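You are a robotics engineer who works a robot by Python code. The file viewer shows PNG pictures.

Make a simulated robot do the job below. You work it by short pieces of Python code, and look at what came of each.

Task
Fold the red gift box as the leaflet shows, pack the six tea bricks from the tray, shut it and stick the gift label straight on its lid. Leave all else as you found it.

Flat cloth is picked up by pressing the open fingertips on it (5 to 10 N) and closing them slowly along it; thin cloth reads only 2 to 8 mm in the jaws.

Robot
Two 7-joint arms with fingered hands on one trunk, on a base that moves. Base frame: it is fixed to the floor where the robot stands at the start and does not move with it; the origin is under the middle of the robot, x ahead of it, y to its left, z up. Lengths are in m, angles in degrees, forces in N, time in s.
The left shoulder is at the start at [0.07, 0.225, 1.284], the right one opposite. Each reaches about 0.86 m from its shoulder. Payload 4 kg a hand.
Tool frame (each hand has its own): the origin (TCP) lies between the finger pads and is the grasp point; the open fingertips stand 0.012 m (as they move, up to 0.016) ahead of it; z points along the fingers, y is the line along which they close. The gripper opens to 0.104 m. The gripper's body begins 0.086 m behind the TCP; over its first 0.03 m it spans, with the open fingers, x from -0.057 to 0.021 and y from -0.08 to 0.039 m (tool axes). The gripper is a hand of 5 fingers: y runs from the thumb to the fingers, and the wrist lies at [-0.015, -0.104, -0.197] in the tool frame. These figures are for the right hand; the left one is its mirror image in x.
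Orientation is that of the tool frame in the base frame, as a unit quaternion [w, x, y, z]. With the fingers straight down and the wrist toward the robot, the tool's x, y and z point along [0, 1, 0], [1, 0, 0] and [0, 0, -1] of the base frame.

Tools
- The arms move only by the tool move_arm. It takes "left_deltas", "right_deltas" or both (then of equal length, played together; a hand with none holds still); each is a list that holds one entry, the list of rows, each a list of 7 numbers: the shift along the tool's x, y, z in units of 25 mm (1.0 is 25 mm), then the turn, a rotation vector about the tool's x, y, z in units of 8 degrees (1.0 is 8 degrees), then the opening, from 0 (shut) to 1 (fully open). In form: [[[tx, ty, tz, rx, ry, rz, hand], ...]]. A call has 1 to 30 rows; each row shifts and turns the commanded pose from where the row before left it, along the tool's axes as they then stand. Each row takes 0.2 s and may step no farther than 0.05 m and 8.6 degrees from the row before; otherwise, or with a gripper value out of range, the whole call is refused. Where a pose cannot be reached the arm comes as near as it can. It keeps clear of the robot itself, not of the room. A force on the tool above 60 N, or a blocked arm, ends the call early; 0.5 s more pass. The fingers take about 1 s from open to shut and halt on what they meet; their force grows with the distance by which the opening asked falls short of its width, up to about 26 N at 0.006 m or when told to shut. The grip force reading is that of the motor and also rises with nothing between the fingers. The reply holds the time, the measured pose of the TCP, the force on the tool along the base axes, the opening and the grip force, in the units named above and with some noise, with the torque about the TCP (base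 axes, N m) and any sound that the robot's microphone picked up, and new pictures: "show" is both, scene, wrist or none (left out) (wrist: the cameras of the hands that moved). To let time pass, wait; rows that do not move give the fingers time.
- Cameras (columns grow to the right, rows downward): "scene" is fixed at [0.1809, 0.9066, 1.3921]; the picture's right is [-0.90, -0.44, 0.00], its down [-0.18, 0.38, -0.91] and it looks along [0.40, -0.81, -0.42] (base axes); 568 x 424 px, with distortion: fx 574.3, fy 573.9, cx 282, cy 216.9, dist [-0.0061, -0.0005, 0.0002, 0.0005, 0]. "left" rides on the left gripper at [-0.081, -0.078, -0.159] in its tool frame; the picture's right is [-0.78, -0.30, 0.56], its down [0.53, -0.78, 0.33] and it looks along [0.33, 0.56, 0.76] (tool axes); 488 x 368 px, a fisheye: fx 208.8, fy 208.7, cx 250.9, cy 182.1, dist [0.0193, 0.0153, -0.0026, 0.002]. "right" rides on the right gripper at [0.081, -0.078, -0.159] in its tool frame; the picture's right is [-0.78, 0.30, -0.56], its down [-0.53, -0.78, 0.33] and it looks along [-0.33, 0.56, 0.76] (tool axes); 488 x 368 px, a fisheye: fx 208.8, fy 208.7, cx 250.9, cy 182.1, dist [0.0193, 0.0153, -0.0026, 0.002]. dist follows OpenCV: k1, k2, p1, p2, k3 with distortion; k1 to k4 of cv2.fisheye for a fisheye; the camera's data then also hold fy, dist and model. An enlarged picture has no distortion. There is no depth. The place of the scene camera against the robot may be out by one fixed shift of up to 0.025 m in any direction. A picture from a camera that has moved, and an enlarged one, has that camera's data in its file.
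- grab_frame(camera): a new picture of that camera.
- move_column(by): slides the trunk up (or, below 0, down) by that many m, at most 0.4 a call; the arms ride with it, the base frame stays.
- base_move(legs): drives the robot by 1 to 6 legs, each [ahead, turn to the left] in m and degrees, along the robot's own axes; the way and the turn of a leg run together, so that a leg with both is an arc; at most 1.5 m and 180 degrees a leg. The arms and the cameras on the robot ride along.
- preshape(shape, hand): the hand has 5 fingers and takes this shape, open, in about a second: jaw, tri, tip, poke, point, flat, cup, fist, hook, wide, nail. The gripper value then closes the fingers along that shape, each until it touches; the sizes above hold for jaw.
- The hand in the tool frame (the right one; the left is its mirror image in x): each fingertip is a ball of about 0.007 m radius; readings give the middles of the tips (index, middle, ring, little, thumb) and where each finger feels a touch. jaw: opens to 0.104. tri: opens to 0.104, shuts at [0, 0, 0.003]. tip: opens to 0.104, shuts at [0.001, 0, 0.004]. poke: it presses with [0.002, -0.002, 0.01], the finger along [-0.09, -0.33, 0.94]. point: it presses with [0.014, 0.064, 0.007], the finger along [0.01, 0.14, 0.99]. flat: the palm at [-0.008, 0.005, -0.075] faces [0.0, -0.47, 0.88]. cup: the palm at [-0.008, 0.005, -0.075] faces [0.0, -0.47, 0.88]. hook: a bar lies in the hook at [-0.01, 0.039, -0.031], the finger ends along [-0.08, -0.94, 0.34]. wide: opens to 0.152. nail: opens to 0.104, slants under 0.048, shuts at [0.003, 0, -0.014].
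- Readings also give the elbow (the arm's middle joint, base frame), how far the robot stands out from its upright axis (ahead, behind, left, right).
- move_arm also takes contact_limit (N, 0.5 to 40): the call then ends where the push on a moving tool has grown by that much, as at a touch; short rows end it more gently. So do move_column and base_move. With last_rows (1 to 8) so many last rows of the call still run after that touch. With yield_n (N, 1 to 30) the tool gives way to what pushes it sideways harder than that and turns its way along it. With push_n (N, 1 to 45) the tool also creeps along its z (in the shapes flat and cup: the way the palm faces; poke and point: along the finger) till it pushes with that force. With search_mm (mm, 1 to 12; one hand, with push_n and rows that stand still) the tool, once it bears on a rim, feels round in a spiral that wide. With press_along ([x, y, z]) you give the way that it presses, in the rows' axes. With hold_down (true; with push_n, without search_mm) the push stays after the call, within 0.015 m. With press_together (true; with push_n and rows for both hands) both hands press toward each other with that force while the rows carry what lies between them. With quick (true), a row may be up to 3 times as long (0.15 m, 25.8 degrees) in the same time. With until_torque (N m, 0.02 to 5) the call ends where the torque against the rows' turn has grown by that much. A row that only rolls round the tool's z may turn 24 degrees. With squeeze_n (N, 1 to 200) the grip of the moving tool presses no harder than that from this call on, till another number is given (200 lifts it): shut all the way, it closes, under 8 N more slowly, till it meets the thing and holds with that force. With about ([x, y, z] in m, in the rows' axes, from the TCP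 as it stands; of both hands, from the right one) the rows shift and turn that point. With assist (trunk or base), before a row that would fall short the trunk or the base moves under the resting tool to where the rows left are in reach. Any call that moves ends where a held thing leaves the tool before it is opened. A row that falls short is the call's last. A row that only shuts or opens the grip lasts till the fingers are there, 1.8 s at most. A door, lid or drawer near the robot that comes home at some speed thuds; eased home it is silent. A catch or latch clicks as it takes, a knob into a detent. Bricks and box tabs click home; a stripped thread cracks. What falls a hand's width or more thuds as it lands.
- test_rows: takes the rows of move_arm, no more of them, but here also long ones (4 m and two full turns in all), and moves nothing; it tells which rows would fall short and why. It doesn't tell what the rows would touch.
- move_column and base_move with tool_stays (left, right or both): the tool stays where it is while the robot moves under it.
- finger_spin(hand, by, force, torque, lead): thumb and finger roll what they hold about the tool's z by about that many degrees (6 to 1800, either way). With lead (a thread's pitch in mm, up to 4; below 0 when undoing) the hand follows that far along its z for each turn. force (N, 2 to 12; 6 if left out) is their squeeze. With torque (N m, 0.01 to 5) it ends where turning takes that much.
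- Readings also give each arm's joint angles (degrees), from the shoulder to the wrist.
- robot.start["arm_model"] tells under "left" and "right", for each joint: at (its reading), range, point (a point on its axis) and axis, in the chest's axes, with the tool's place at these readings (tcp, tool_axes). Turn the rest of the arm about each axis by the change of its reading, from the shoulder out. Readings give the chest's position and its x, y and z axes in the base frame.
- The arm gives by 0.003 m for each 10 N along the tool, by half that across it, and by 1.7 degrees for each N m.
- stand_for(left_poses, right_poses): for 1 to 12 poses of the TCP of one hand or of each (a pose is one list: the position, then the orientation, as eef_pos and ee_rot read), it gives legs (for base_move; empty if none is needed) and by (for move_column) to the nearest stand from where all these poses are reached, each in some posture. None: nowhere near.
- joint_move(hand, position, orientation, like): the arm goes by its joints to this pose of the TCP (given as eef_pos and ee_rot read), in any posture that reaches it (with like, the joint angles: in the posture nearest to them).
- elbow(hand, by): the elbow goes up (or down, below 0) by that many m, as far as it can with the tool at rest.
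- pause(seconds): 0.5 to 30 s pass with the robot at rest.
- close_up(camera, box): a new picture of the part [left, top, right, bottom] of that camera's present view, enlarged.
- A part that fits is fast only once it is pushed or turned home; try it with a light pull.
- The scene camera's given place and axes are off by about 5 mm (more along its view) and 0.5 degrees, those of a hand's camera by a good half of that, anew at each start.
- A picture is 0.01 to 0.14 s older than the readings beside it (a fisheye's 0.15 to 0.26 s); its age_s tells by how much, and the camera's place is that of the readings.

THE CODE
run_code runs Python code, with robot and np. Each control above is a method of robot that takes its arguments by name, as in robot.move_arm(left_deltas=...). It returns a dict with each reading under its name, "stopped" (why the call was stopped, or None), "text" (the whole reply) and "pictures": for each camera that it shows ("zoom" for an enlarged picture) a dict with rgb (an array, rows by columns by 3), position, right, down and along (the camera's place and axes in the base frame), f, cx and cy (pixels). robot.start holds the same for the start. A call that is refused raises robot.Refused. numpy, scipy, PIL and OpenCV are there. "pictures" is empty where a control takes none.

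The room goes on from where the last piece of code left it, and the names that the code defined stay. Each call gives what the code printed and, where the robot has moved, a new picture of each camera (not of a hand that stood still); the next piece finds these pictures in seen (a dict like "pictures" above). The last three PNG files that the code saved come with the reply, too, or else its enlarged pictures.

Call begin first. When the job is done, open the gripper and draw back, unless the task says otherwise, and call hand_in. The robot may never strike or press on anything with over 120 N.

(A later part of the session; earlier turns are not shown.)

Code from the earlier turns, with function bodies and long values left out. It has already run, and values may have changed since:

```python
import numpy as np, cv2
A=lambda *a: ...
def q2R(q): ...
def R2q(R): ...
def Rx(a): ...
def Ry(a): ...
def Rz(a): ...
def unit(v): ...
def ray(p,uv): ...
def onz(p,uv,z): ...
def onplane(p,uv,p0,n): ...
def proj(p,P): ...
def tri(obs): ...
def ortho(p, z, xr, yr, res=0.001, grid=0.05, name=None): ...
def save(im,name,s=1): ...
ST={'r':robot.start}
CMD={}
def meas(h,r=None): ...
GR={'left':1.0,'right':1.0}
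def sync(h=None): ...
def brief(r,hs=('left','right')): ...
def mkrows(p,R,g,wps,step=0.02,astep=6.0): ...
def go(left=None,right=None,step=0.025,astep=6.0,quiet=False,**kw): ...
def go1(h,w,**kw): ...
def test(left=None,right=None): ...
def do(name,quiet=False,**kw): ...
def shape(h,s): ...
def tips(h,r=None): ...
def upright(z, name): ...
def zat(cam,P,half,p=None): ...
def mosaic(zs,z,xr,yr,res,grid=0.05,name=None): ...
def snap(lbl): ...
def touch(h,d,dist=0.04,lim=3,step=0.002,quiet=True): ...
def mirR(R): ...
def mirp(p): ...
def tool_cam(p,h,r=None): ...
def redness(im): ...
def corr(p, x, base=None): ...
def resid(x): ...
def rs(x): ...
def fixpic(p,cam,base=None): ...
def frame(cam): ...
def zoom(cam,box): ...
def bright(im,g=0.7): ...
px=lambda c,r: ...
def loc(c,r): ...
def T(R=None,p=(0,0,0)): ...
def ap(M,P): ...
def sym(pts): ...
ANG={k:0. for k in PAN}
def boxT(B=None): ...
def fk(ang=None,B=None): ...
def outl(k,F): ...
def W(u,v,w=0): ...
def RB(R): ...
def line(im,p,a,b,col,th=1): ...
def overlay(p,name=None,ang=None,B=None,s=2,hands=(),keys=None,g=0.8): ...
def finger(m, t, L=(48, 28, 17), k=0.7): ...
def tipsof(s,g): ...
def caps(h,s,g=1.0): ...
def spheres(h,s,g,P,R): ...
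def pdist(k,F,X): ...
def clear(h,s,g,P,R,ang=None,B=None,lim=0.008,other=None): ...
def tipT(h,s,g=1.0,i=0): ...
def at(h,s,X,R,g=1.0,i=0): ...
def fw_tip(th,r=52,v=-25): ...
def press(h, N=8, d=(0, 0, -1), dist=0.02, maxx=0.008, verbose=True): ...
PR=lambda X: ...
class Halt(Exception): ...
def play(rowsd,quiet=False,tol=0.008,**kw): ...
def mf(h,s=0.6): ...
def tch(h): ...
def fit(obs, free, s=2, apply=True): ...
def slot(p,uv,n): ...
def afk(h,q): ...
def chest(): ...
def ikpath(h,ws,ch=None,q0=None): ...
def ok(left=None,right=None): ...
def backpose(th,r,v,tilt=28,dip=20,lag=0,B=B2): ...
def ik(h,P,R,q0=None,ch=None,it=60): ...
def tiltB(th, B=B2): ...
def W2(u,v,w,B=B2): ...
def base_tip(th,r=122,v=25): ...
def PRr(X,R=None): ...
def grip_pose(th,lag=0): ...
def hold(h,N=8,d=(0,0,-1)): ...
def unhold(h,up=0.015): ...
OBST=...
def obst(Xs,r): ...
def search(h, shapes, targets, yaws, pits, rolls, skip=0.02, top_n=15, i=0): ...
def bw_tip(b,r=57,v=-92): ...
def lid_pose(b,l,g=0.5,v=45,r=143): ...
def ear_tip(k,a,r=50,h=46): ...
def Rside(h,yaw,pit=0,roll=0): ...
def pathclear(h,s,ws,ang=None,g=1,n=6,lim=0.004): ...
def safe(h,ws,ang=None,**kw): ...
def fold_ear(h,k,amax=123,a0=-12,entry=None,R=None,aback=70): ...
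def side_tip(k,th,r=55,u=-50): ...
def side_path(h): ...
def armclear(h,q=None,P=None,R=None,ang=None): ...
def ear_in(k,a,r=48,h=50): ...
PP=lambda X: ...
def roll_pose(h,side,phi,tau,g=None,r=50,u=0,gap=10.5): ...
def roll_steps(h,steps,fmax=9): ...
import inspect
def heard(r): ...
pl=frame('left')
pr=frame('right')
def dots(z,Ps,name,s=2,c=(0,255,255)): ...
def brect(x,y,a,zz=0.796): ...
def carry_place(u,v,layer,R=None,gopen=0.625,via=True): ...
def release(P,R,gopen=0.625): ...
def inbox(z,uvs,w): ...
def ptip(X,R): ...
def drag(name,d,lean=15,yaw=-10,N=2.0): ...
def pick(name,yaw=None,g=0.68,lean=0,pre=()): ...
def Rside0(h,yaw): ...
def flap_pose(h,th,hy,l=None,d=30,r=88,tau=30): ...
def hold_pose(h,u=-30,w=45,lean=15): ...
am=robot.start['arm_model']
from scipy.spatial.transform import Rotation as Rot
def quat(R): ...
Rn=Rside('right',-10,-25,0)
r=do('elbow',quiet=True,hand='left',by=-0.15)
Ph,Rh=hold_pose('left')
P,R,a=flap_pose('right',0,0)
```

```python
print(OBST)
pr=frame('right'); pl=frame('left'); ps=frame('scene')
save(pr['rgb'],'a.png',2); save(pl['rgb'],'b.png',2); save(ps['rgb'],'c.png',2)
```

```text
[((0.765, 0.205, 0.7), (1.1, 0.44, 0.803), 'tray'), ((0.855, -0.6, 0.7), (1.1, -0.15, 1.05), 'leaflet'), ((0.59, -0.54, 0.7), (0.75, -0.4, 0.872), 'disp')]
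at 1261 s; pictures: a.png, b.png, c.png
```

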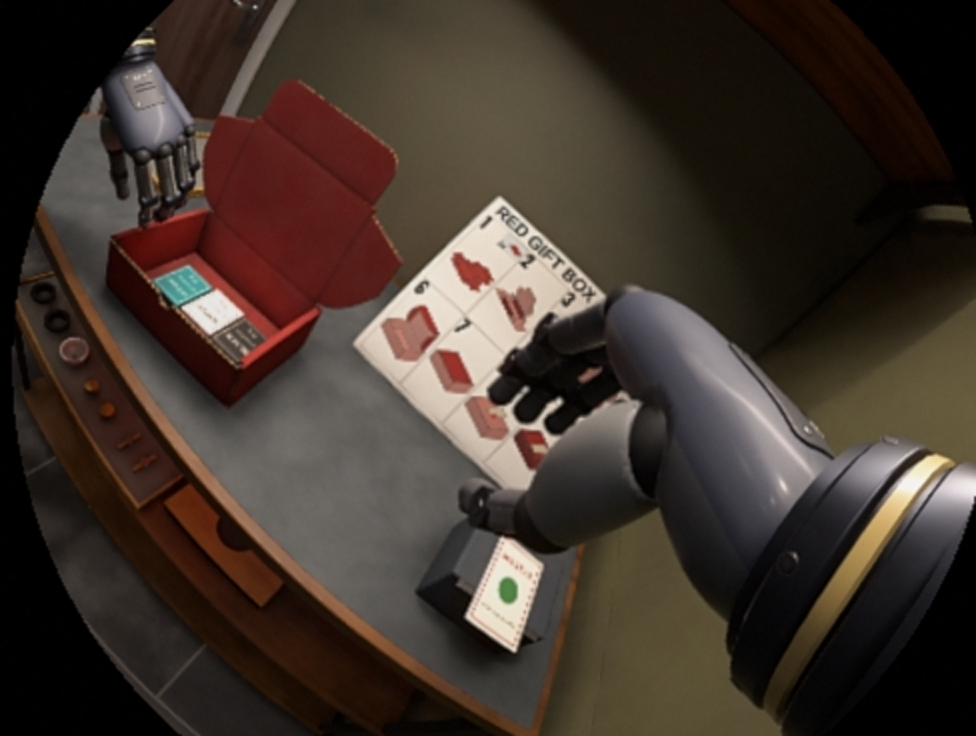

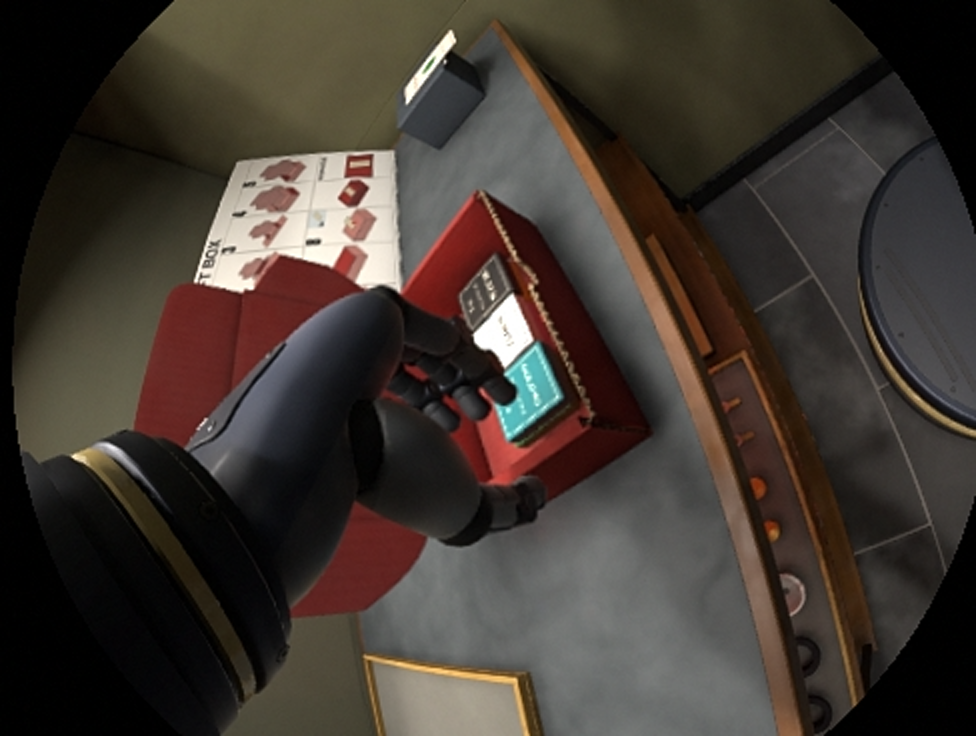

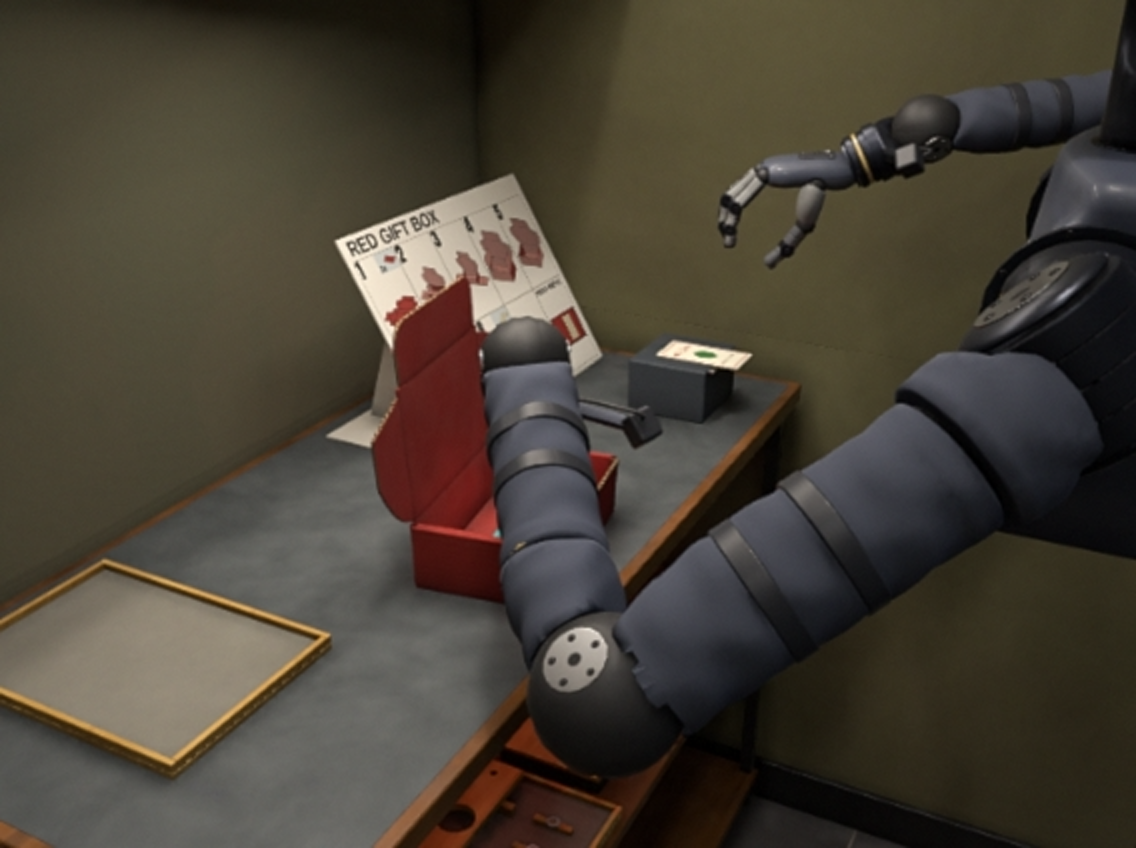

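```python
h2=lambda uv:A(*uv)/2-0.25
print(tri([(pr,h2((499,197))),(ps,h2((336,241)))]), onz(pr,h2((354,345)),0.785), tri([(pl,h2((237,161))),(ps,h2((513,174)))]))
OBST[1]=((0.855,-0.6,0.7),(1.1,-0.15,0.87),'leaflet'); OBST.append(((0.885,-0.6,0.7),(1.1,-0.15,0.95),'leaflet2')); OBST.append(((0.92,-0.6,0.7),(1.1,-0.15,1.06),'leaflet3'))
obs=[(pr,(374,206),'lid',(139,-97)),(pr,(402,261),'fR',(59,112)),(pr,(218,116),'fL',(59,-112)),(pr,(257,117),'lid',(139,97)),(pr,(229,406),'SR',(0,-72)),(pr,(107,281),'base',(-71.5,108.5)),
(ps,(397,390),'lid',(139,97)),(ps,(373,441),'fL',(59,-112)),(ps,(415,584),'SL',(0,-72)),(pl,(651,433),'SL',(0,72)),(pl,(480,190),'SR',(68,-68.5)),(pl,(243,292),'lid',(139,-97))]
fit(obs,['x','y','yaw','lid'],apply=True); overlay(pr,'a.png'); overlay(ps,'b.png')
```

```text
(array([ 1.0093, -0.1608,  1.0434]), array([0.0016, 0.0016])) [[ 0.8629 -0.1594  0.785 ]] (array([ 0.9823, -0.5513,  1.0454]), array([0.0011, 0.0011]))
fit {'lid': -2.8} [ 0.7004 -0.0257] {'yaw': 8.182} res [ 0.5  3.7 -0.3  1.5  0.5 -2.3 -0.1  0.1  0.2  1.2 -0.7  3.3 -0.4  1.3 -0.3  2.2 -0.3  1.9  1.4  0.6 -5.7  5.   1.6 -0.7]
at 1261 s; pictures: a.png, b.png
```

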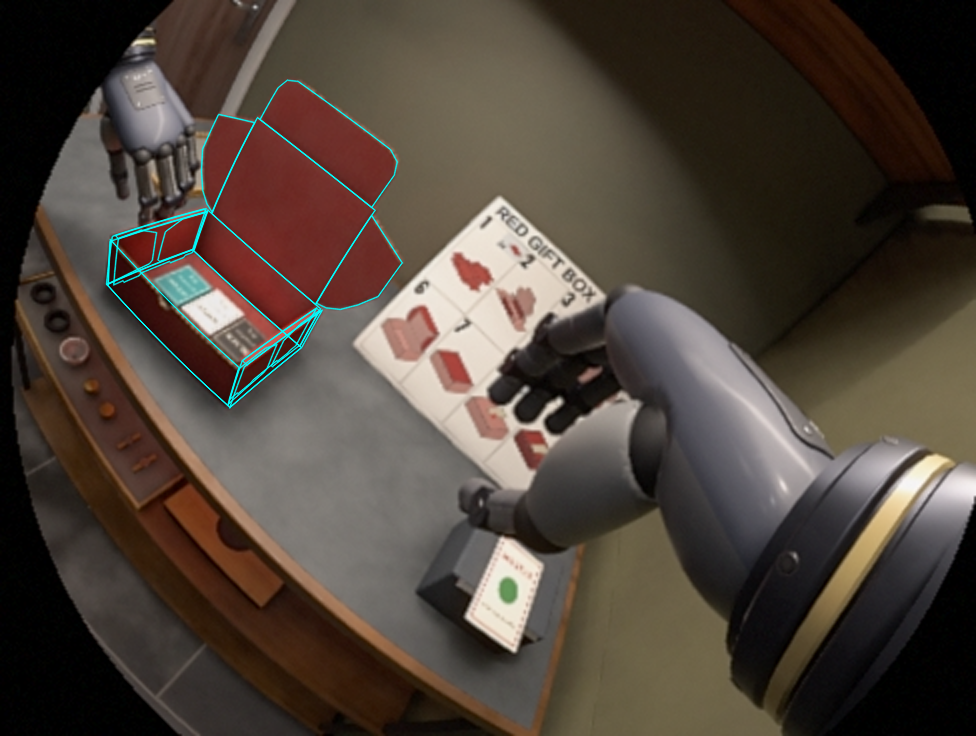

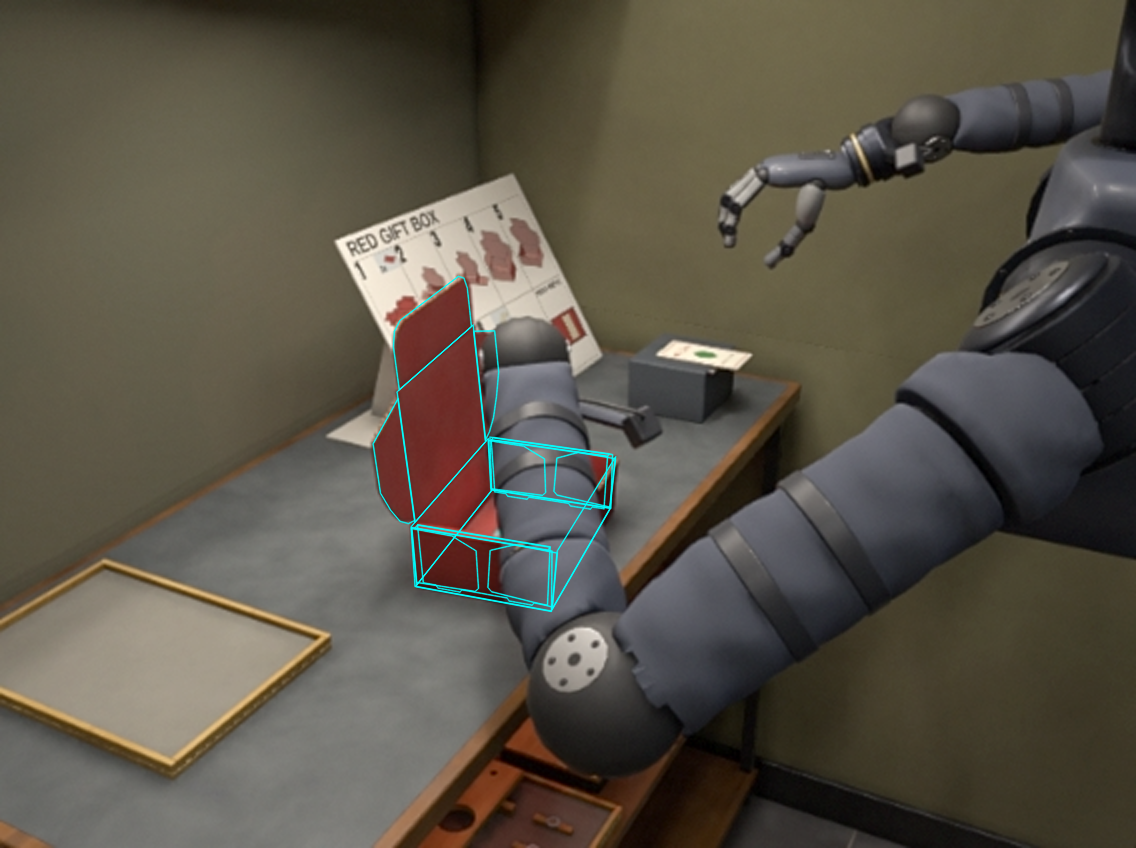

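```python
Ph,Rh=hold_pose('left',w=47)
safe('left',[(Ph-Rh[:,2]*0.05,Rh,0.32),(Ph,Rh,0.32)],step=0.012)
go1('left',(Ph,Rh,0.0,1),quiet=True,squeeze_n=12); print(mf('left'),ST['r']['left_opening'])
P,R,a=flap_pose('right',0,0)
safe('right',[(P-R[:,2]*0.08,R,0.35)])
safe('right',[(P,R,0.35)],step=0.012); print(mf('right'))
pr=frame('right'); overlay(pr,'a.png'); pl=frame('left'); overlay(pl,'b.png')
```

```text
[ 0.01 -0.56 -0.04] 0.0068
[ 0.19 -0.1   0.01]
at 1271 s; pictures: scene, right, left, a.png, b.png
```

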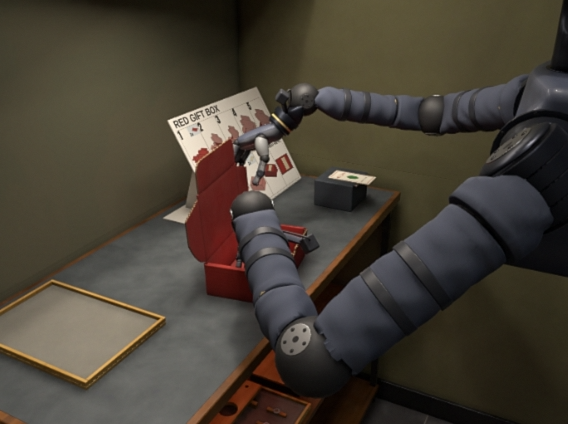

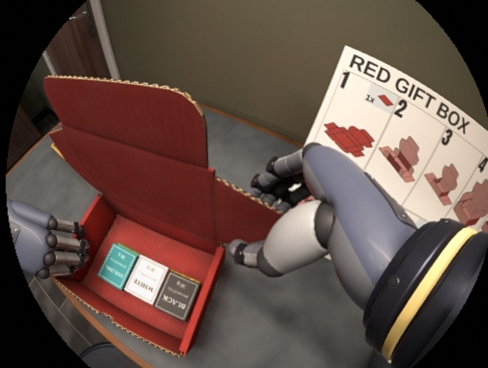

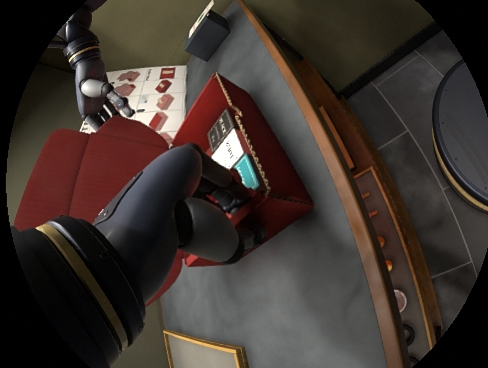

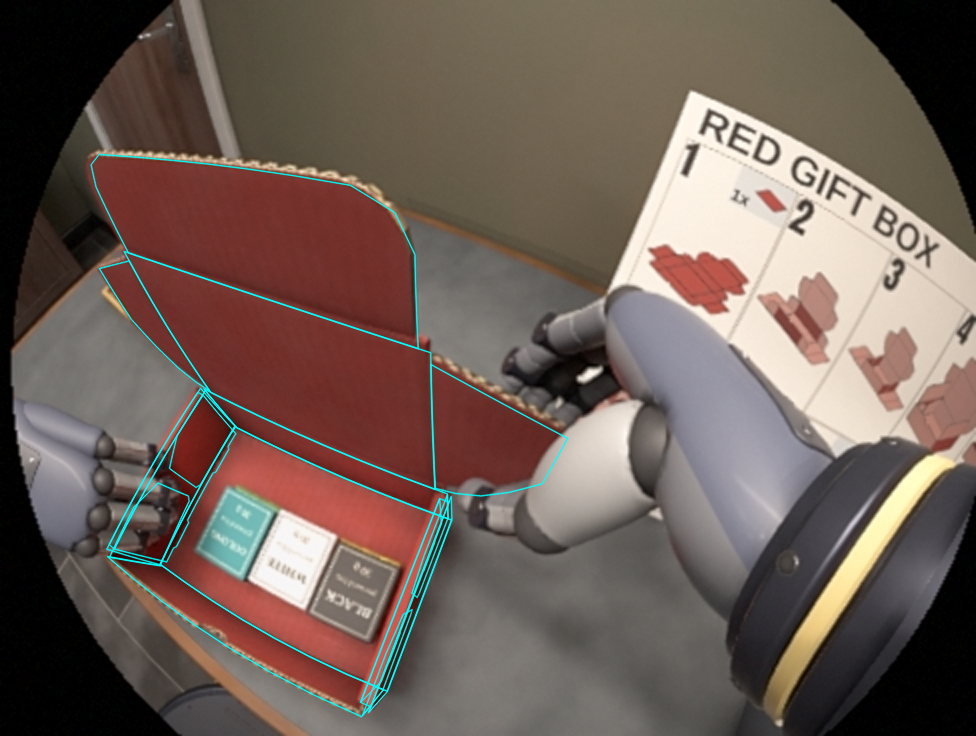

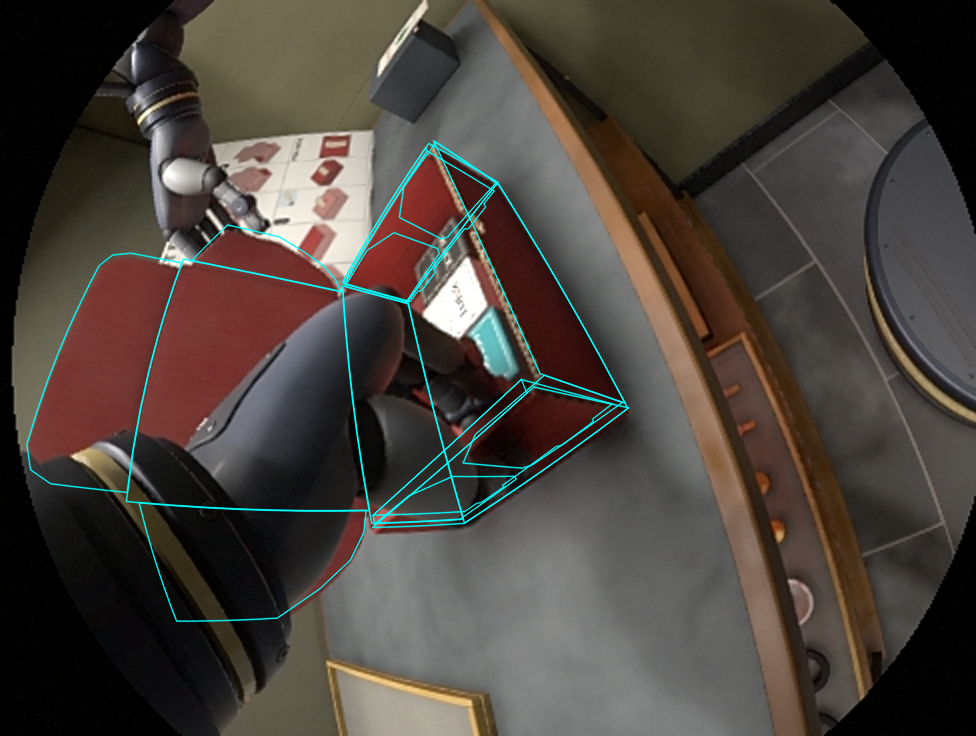

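```python
obs=[(pr,(430,340),'lid',(139,-97)),(pr,(436,483),'lid',(0,-97)),(pr,(124,250),'lid',(139,97)),(pr,(360,714),'F',(67.5,105.5)),(pr,(238,424),'base',(70.5,101.1)),(pl,(625,412),'SL',(0,72)),(pl,(376,531),'SL',(68,-68.5)),(pl,(430,148),'F',(67.5,105.5)),(pl,(538,380),'F',(67.5,-105.5))]
fit(obs,['x','y','yaw','lid'])
P,R,a=flap_pose('right',0,0)
go1('right',(P,R,0.3),quiet=True)
go1('right',(P,R,0.0,1),quiet=True,squeeze_n=14); print(mf('right'),ST['r']['right_opening'],tch('right'))
def fold_steps(h,steps,fmax=7):
    o='left' if h=='right' else 'right'
    for th,hy in steps:
        P,R,a=flap_pose(h,th,hy); go1(h,(P,R,0.0),step=0.004,astep=3,quiet=True); f=mf(h); r=ST['r']
        print(th,hy,f,r[o+'_mean force'],r[h+'_opening'],[k for k,t in zip('imrlt',tch(h) or []) if t],heard(r))
        if np.linalg.norm(f)>fmax: break
    return a
a=fold_steps('right',[(15,20),(30,38),(45,52)])
pr=frame('right'); overlay(pr,'a.png',{**ANG,**a}); pl=frame('left'); overlay(pl,'b.png',{**ANG,**a})
```

```text
fit {'lid': -2.7} [ 0.7034 -0.0232] {'yaw': 8.73} res [-0.9  0.6 -1.9 -0.9  0.1 -1.4  0.5 -2.   0.6  2.5  0.4  0.1 -1.3 -0.5 -0.  -1.5 -0.5 -0.1]
[0.07 0.21 0.26] 0.0 [[0.0054, 0.0008, 0.0043], [-0.009, -0.0001, 0.0023], [-0.0266, -0.0022, 0.0006], None, [0.0007, -0.0023, 0.0035]]
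15 20 [0.01 0.61 0.82] [0.52, 0.09, -0.26] 0.0 ['i', 'm', 'r', 't'] []
30 38 [-0.65  0.69  0.84] [0.44, -0.03, 0.15] 0.0 ['i', 'm', 'r', 't'] []
45 52 [-0.52  0.45  0.25] [0.66, -0.92, 0.08] 0.0 ['i', 'm', 'r', 't'] []
at 1280 s; pictures: scene, right, a.png, b.png
```

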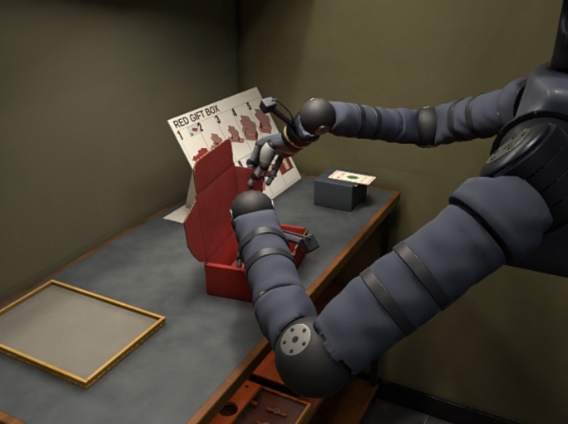

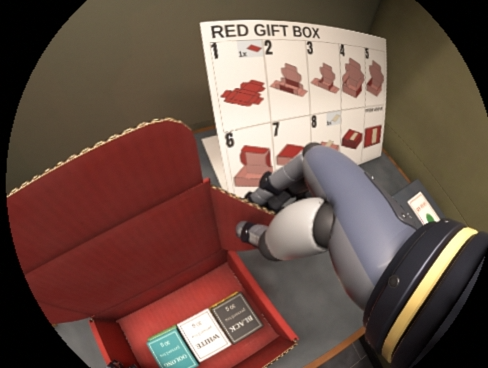

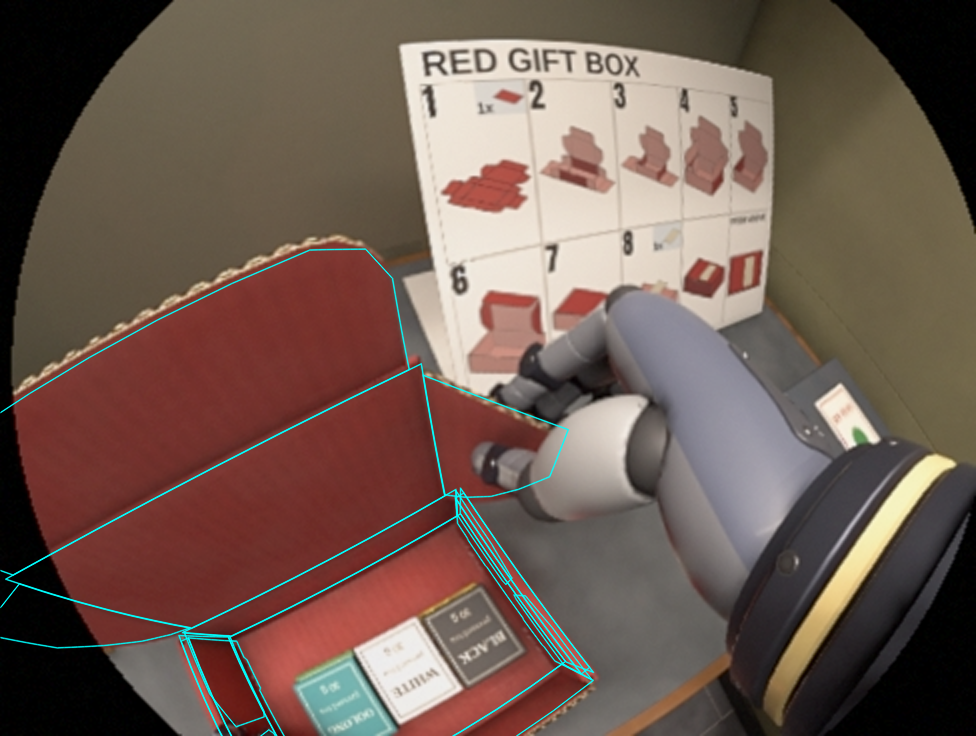

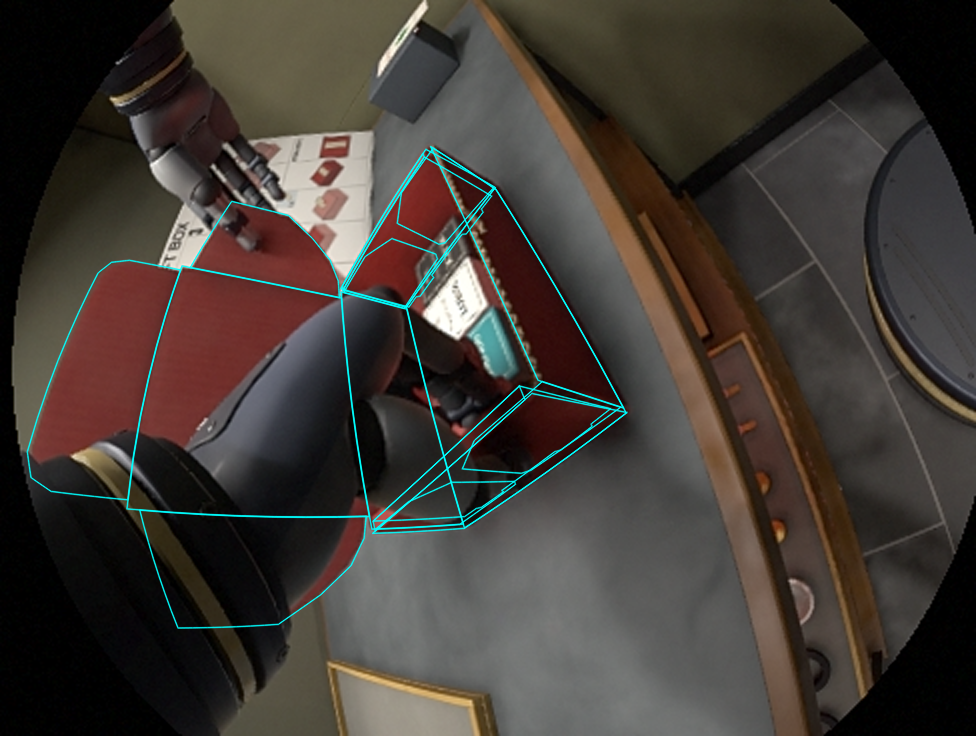

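```python
print(ok(right=[flap_pose('right',t,y_)[:2] for t,y_ in ((60,66),(75,80),(87,91))]))
a=fold_steps('right',[(60,66),(75,80),(87,91)])
pr=frame('right'); overlay(pr,'a.png',{**ANG,**a}); pl=frame('left'); overlay(pl,'b.png',{**ANG,**a})
```

```text
True
60 66 [-0.19  0.91  0.69] [0.79, -0.77, 0.77] 0.0 ['i', 'm', 'r', 't'] []
75 80 [-0.53  1.33  0.38] [0.97, -1.09, 0.04] 0.0 ['i', 'm', 'r', 't'] []
87 91 [-1.22  2.01  0.46] [0.72, -0.97, 0.1] 0.0 ['i', 'm', 'r', 't'] []
at 1286 s; pictures: scene, right, a.png, b.png
```

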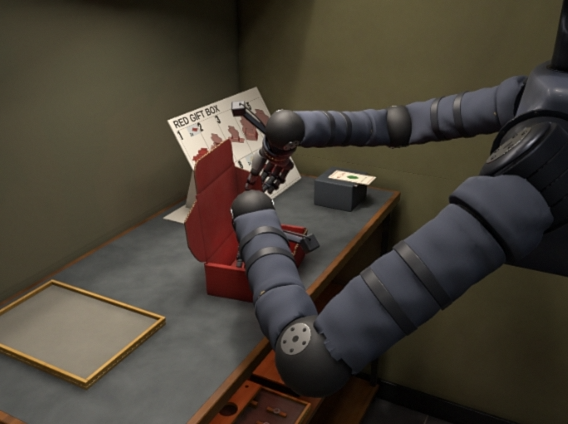

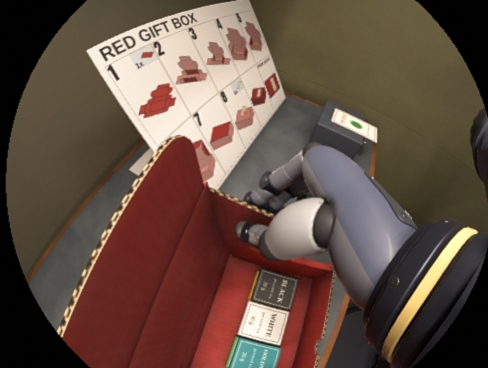

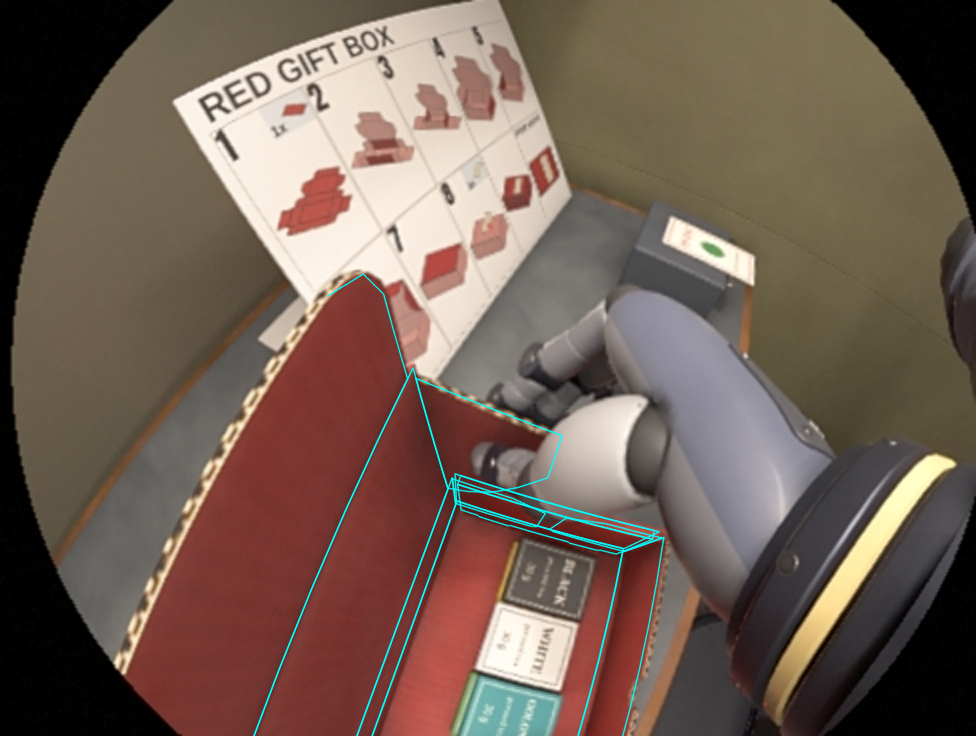

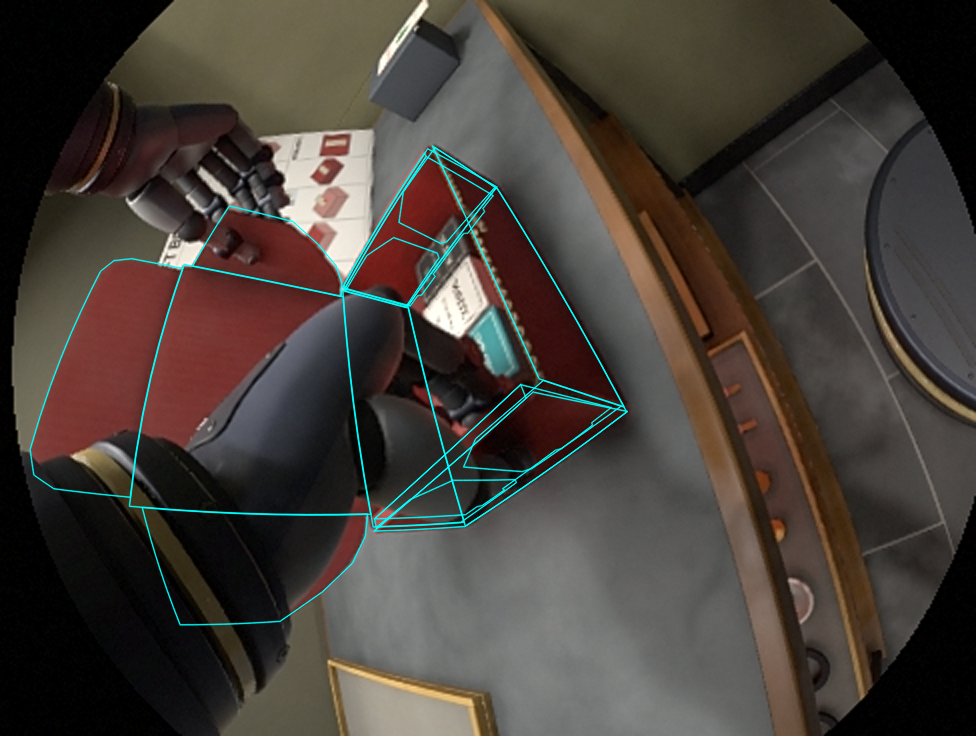

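```python
a=fold_steps('right',[(72,72),(56,56)])
P,R=CMD['right']
go1('right',(P,R,0.3,5),quiet=True); go1('right',(P-R[:,2]*0.07,R,0.3),step=0.012,quiet=True)
ANG['fR']=55
do('pause',quiet=True,seconds=0.5)
pr=frame('right'); overlay(pr,'a.png'); pl=frame('left'); overlay(pl,'b.png')
Pr,Rr=hold_pose('right',u=-38,w=47,lean=25)
print(clear('right','jaw',0.32,Pr,Rr,lim=0.02),clear('right','jaw',0.32,Pr-Rr[:,2]*0.05,Rr,lim=0.02))
```

```text
72 72 [-0.06  1.53  0.5 ] [0.5, -0.81, 0.39] 0.0 ['i', 'm', 'r', 't'] []
56 56 [-0.13  1.78  0.42] [0.8, -1.46, 0.7] 0.0 ['i', 'm', 'r', 't'] []
{'F': ('i0', 10), 'eFR': ('i2', 14), 'SR': ('t2', 12), 'sR': ('r2', 14), 'IR': ('i2', 11)} {'F': ('i2', 16), 'sR': ('i2', 19), 'IR': ('i2', 19)}
at 1295 s; pictures: scene, right, a.png, b.png
```

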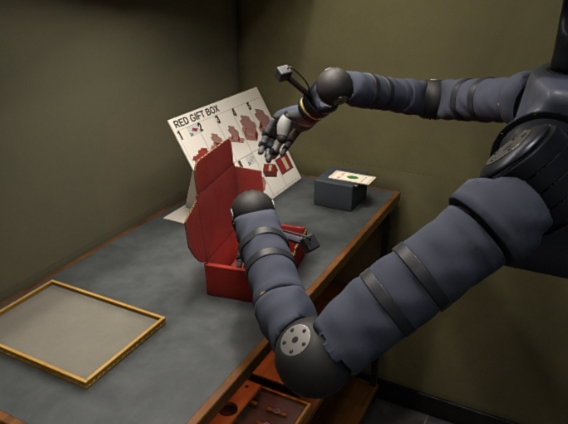

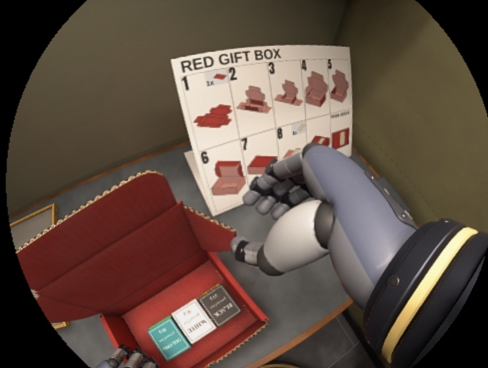

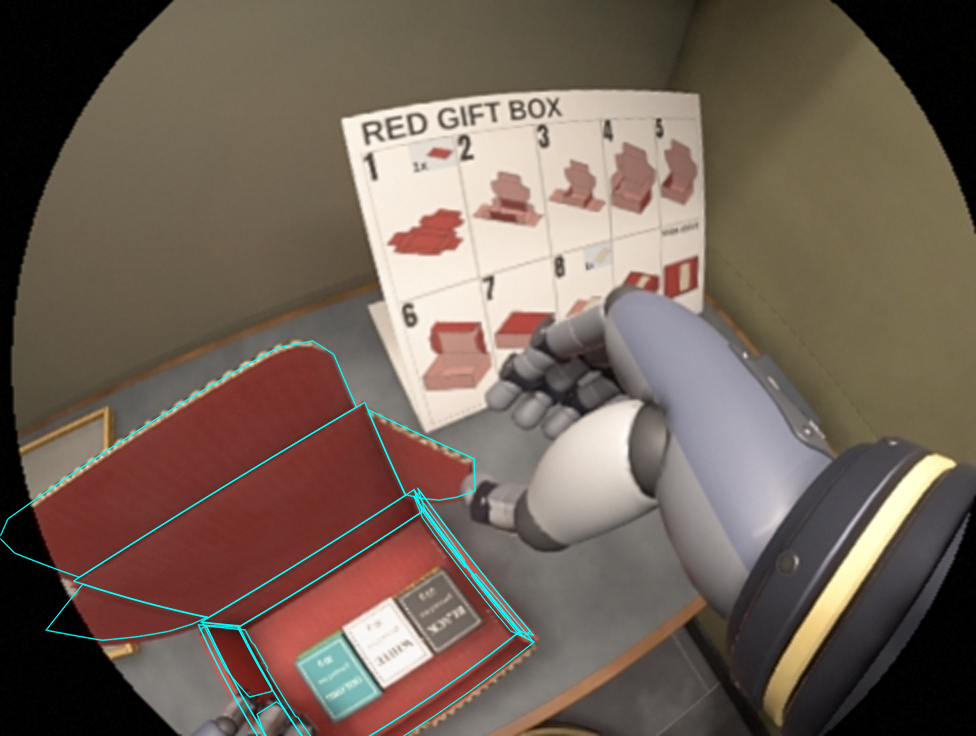

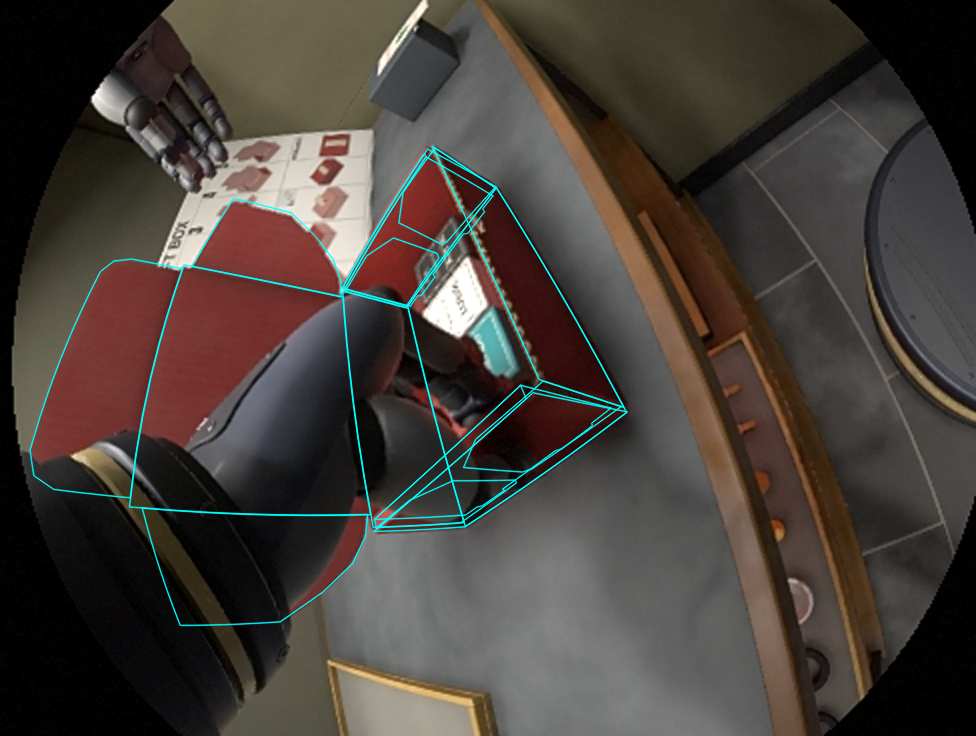

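```python
ANG['fR']=56
P,R=CMD['left']; go1('left',(P,R,0.32,5),quiet=True); safe('left',[(P-R[:,2]*0.07,R,0.32),(P+A(-0.03,0.10,0.14),R,0.32)],step=0.015)
P,R=CMD['right']
ws=[(W(-45,-150,190),Rside('right',-20,-10,0),0.32),(Pr-Rr[:,2]*0.08,Rr,0.32),(Pr-Rr[:,2]*0.04,Rr,0.32)]
safe('right',ws); safe('right',[(Pr,Rr,0.32)],step=0.012)
go1('right',(Pr,Rr,0.0,1),quiet=True,squeeze_n=12); print(mf('right'),ST['r']['right_opening'])
P,R,a=flap_pose('left',0,0)
safe('left',[(P-R[:,2]*0.10+A(-0.03,0.02,0),R,0.35),(P-R[:,2]*0.06,R,0.35)])
safe('left',[(P,R,0.35)],step=0.012); print(mf('left'))
print(ok(left=[flap_pose('left',t,y_)[:2] for t,y_ in ((30,38),(60,66),(75,78),(87,86))]))
pr=frame('right'); overlay(pr,'a.png'); pl=frame('left'); overlay(pl,'b.png')
```

```text
[0.59 0.16 0.09] 0.0072
[0.19 0.14 0.15]
True
at 1317 s; pictures: scene, right, left, a.png, b.png
```

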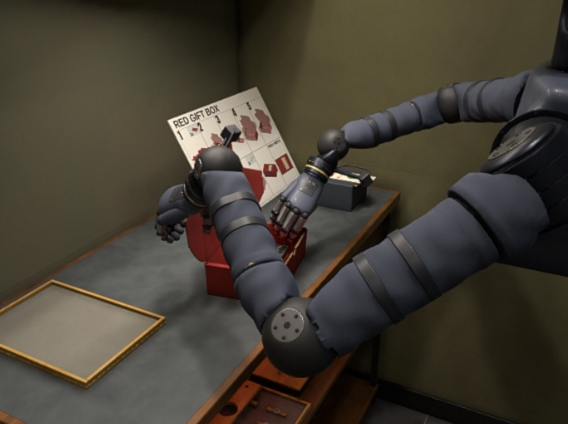

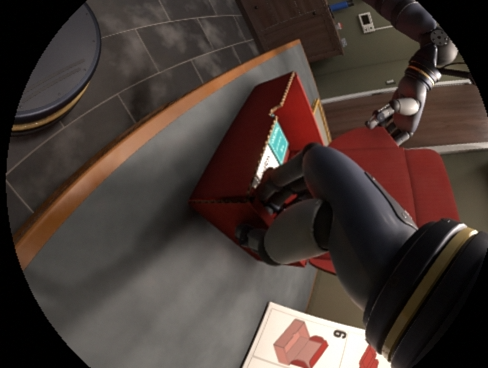

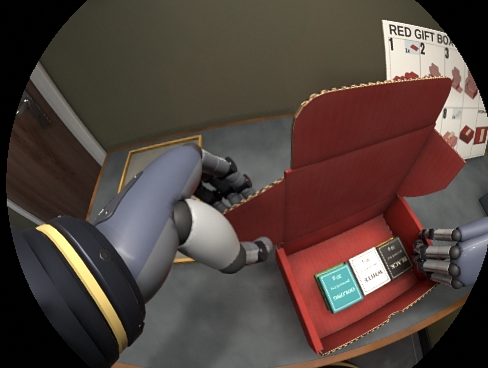

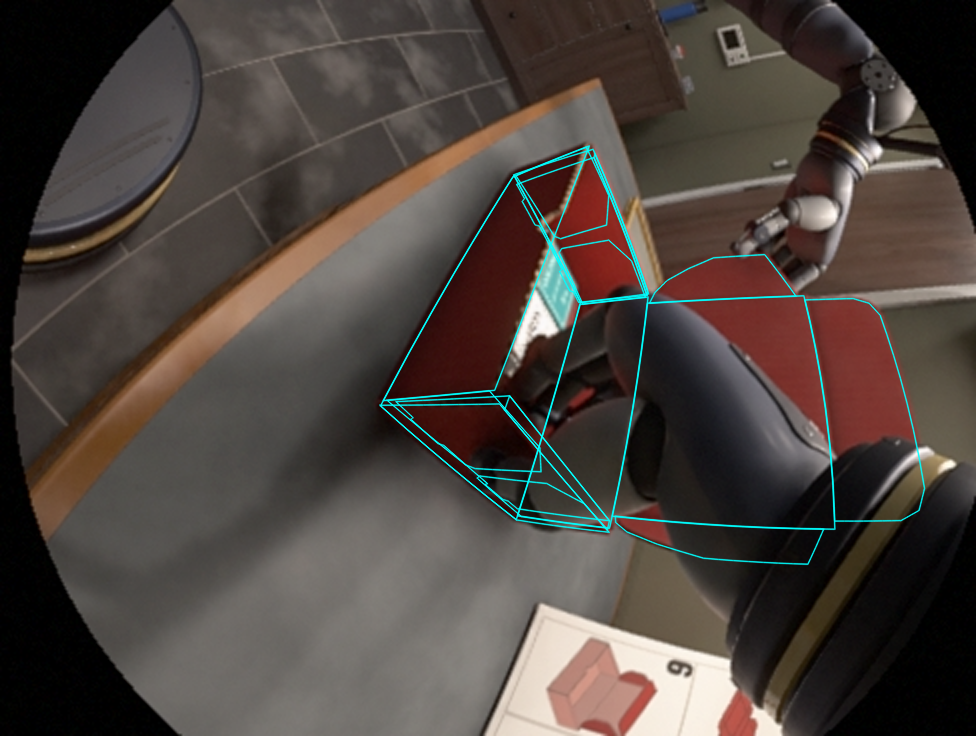

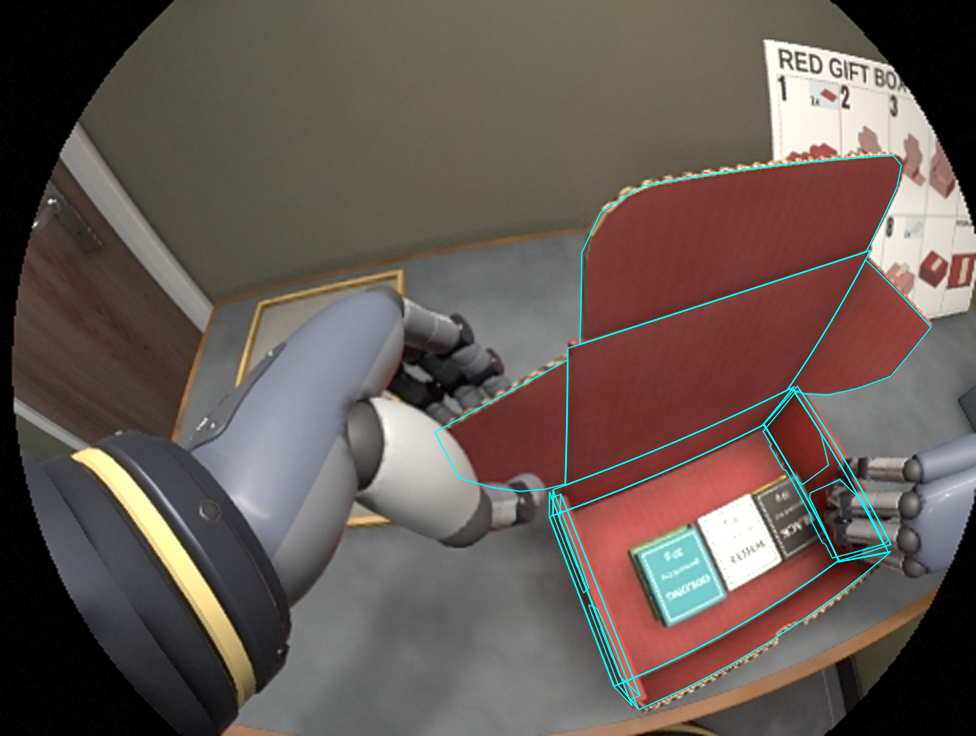

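```python
P,R,a=flap_pose('left',0,0)
go1('left',(P,R,0.0,1),quiet=True,squeeze_n=14); print(mf('left'),tch('left'))
a=fold_steps('left',[(15,20),(30,38),(45,52),(60,66),(75,78),(87,86)])
pr=frame('right'); overlay(pr,'a.png',{**ANG,**a}); pl=frame('left'); overlay(pl,'b.png',{**ANG,**a})
```

```text
[0.1  0.22 0.47] [[-0.0073, -0.001, 0.0049], [0.011, -0.0016, 0.0018], [0.0269, -0.0013, 0.0003], None, [0.0003, -0.0042, 0.0025]]
15 20 [-0.08  1.1   0.16] [-0.15, -0.99, -0.02] 0.0 ['i', 'm', 'r', 't'] []
30 38 [-0.23  0.73 -0.3 ] [-0.26, -0.28, 0.54] 0.0 ['i', 'm', 'r', 't'] []
45 52 [-0.57  0.86 -0.14] [-0.4, -1.01, 0.83] 0.0 ['i', 'm', 'r', 't'] []
60 66 [-0.25  0.29 -1.46] [0.19, -0.33, 0.3] 0.0 ['i', 'm', 'r', 't'] []
75 78 [-0.53 -0.1  -0.6 ] [0.45, -0.44, 0.6] 0.0 ['i', 'm', 'r', 't'] []
OFF left [-0.0008  0.0069 -0.0012] 8.458630396053147
t=1330.6 stop=None
 L p=[0.7359 0.0886 0.9409] z=[ 0.5  -0.03 -0.86] y=[0.06 1.   0.01] F=[0.1, -1.2, 0.0] op=0.0000 gf=13.7
 R p=[ 0.6838 -0.1354  0.8288] z=[ 0.42  0.05 -0.91] y=[-0.15  0.99 -0.01] F=[0.5, -0.7, -0.4] op=0.0071 gf=11.9
   | left_touch: [[-0.0058, -0.0006, 0.0042], [0.0102, -0.0012, 0.0021], [0.0269, 0.0002, -0.0008], -, [-0.0012, -0.0042, 0.0029]]
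   | right_touch: [[0.0059, 0.0046, 0.0029], [-0.0102, 0.0043, 0.003], [-0.027, 0.0036, -0.0001], -, [0.001, -0.0059, 0.0018]]
   | left joints allow a turn about the tool's z of: [340.0, 0.0]
Traceback (most recent call last):
  File "code146", line 3, in <module>
    a=fold_steps('left',[(15,20),(30,38),(45,52),(60,66),(75,78),(87,86)])
  File "code142", line 9, in fold_steps
    P,R,a=flap_pose(h,th,hy); go1(h,(P,R,0.0),step=0.004,astep=3,quiet=True); f=mf(h); r=ST['r']
                              ~~~^^^^^^^^^^^^^^^^^^^^^^^^^^^^^^^^^^^^^^^^^^^
  File "code23", line 9, in play
    print('OFF',h,p-CMD[h][0],a); brief(r); raise Halt(h)
                                            ^^^^^^^^^^^^^
Halt: left
at 1331 s; pictures: scene, left
```

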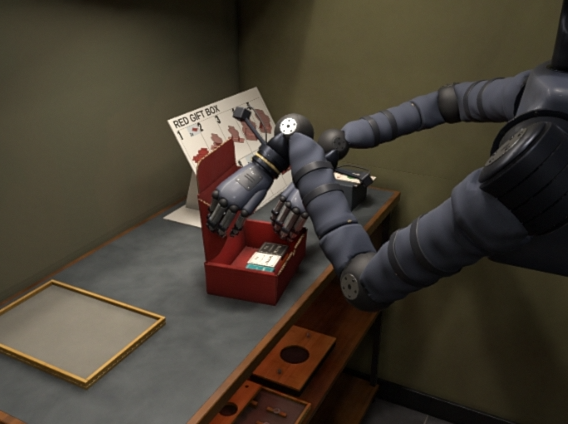

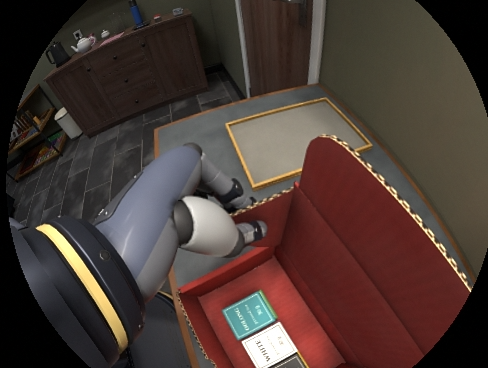

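```python
sync('left'); GR['left']=0.0
print(ST['r']['left_joint angles'])
print(ok(left=[flap_pose('left',t,y_)[:2] for t,y_ in ((80,75),(88,74))]))
a=fold_steps('left',[(80,75),(88,74)])
pr=frame('right'); overlay(pr,'a.png',{**ANG,**a}); pl=frame('left'); overlay(pl,'b.png',{**ANG,**a})
```

```text
[38.4, -13.0, -28.8, 89.3, -42.6, -115.0, 104.0]
True
80 75 [ 0.01 -0.04 -1.39] [0.33, -0.38, 0.43] 0.0 ['i', 'm', 'r', 't'] []
88 74 [ 0.11  1.08 -0.59] [0.31, -1.55, 0.35] 0.0 ['i', 'm', 'r', 't'] []
at 1333 s; pictures: scene, left, a.png, b.png
```

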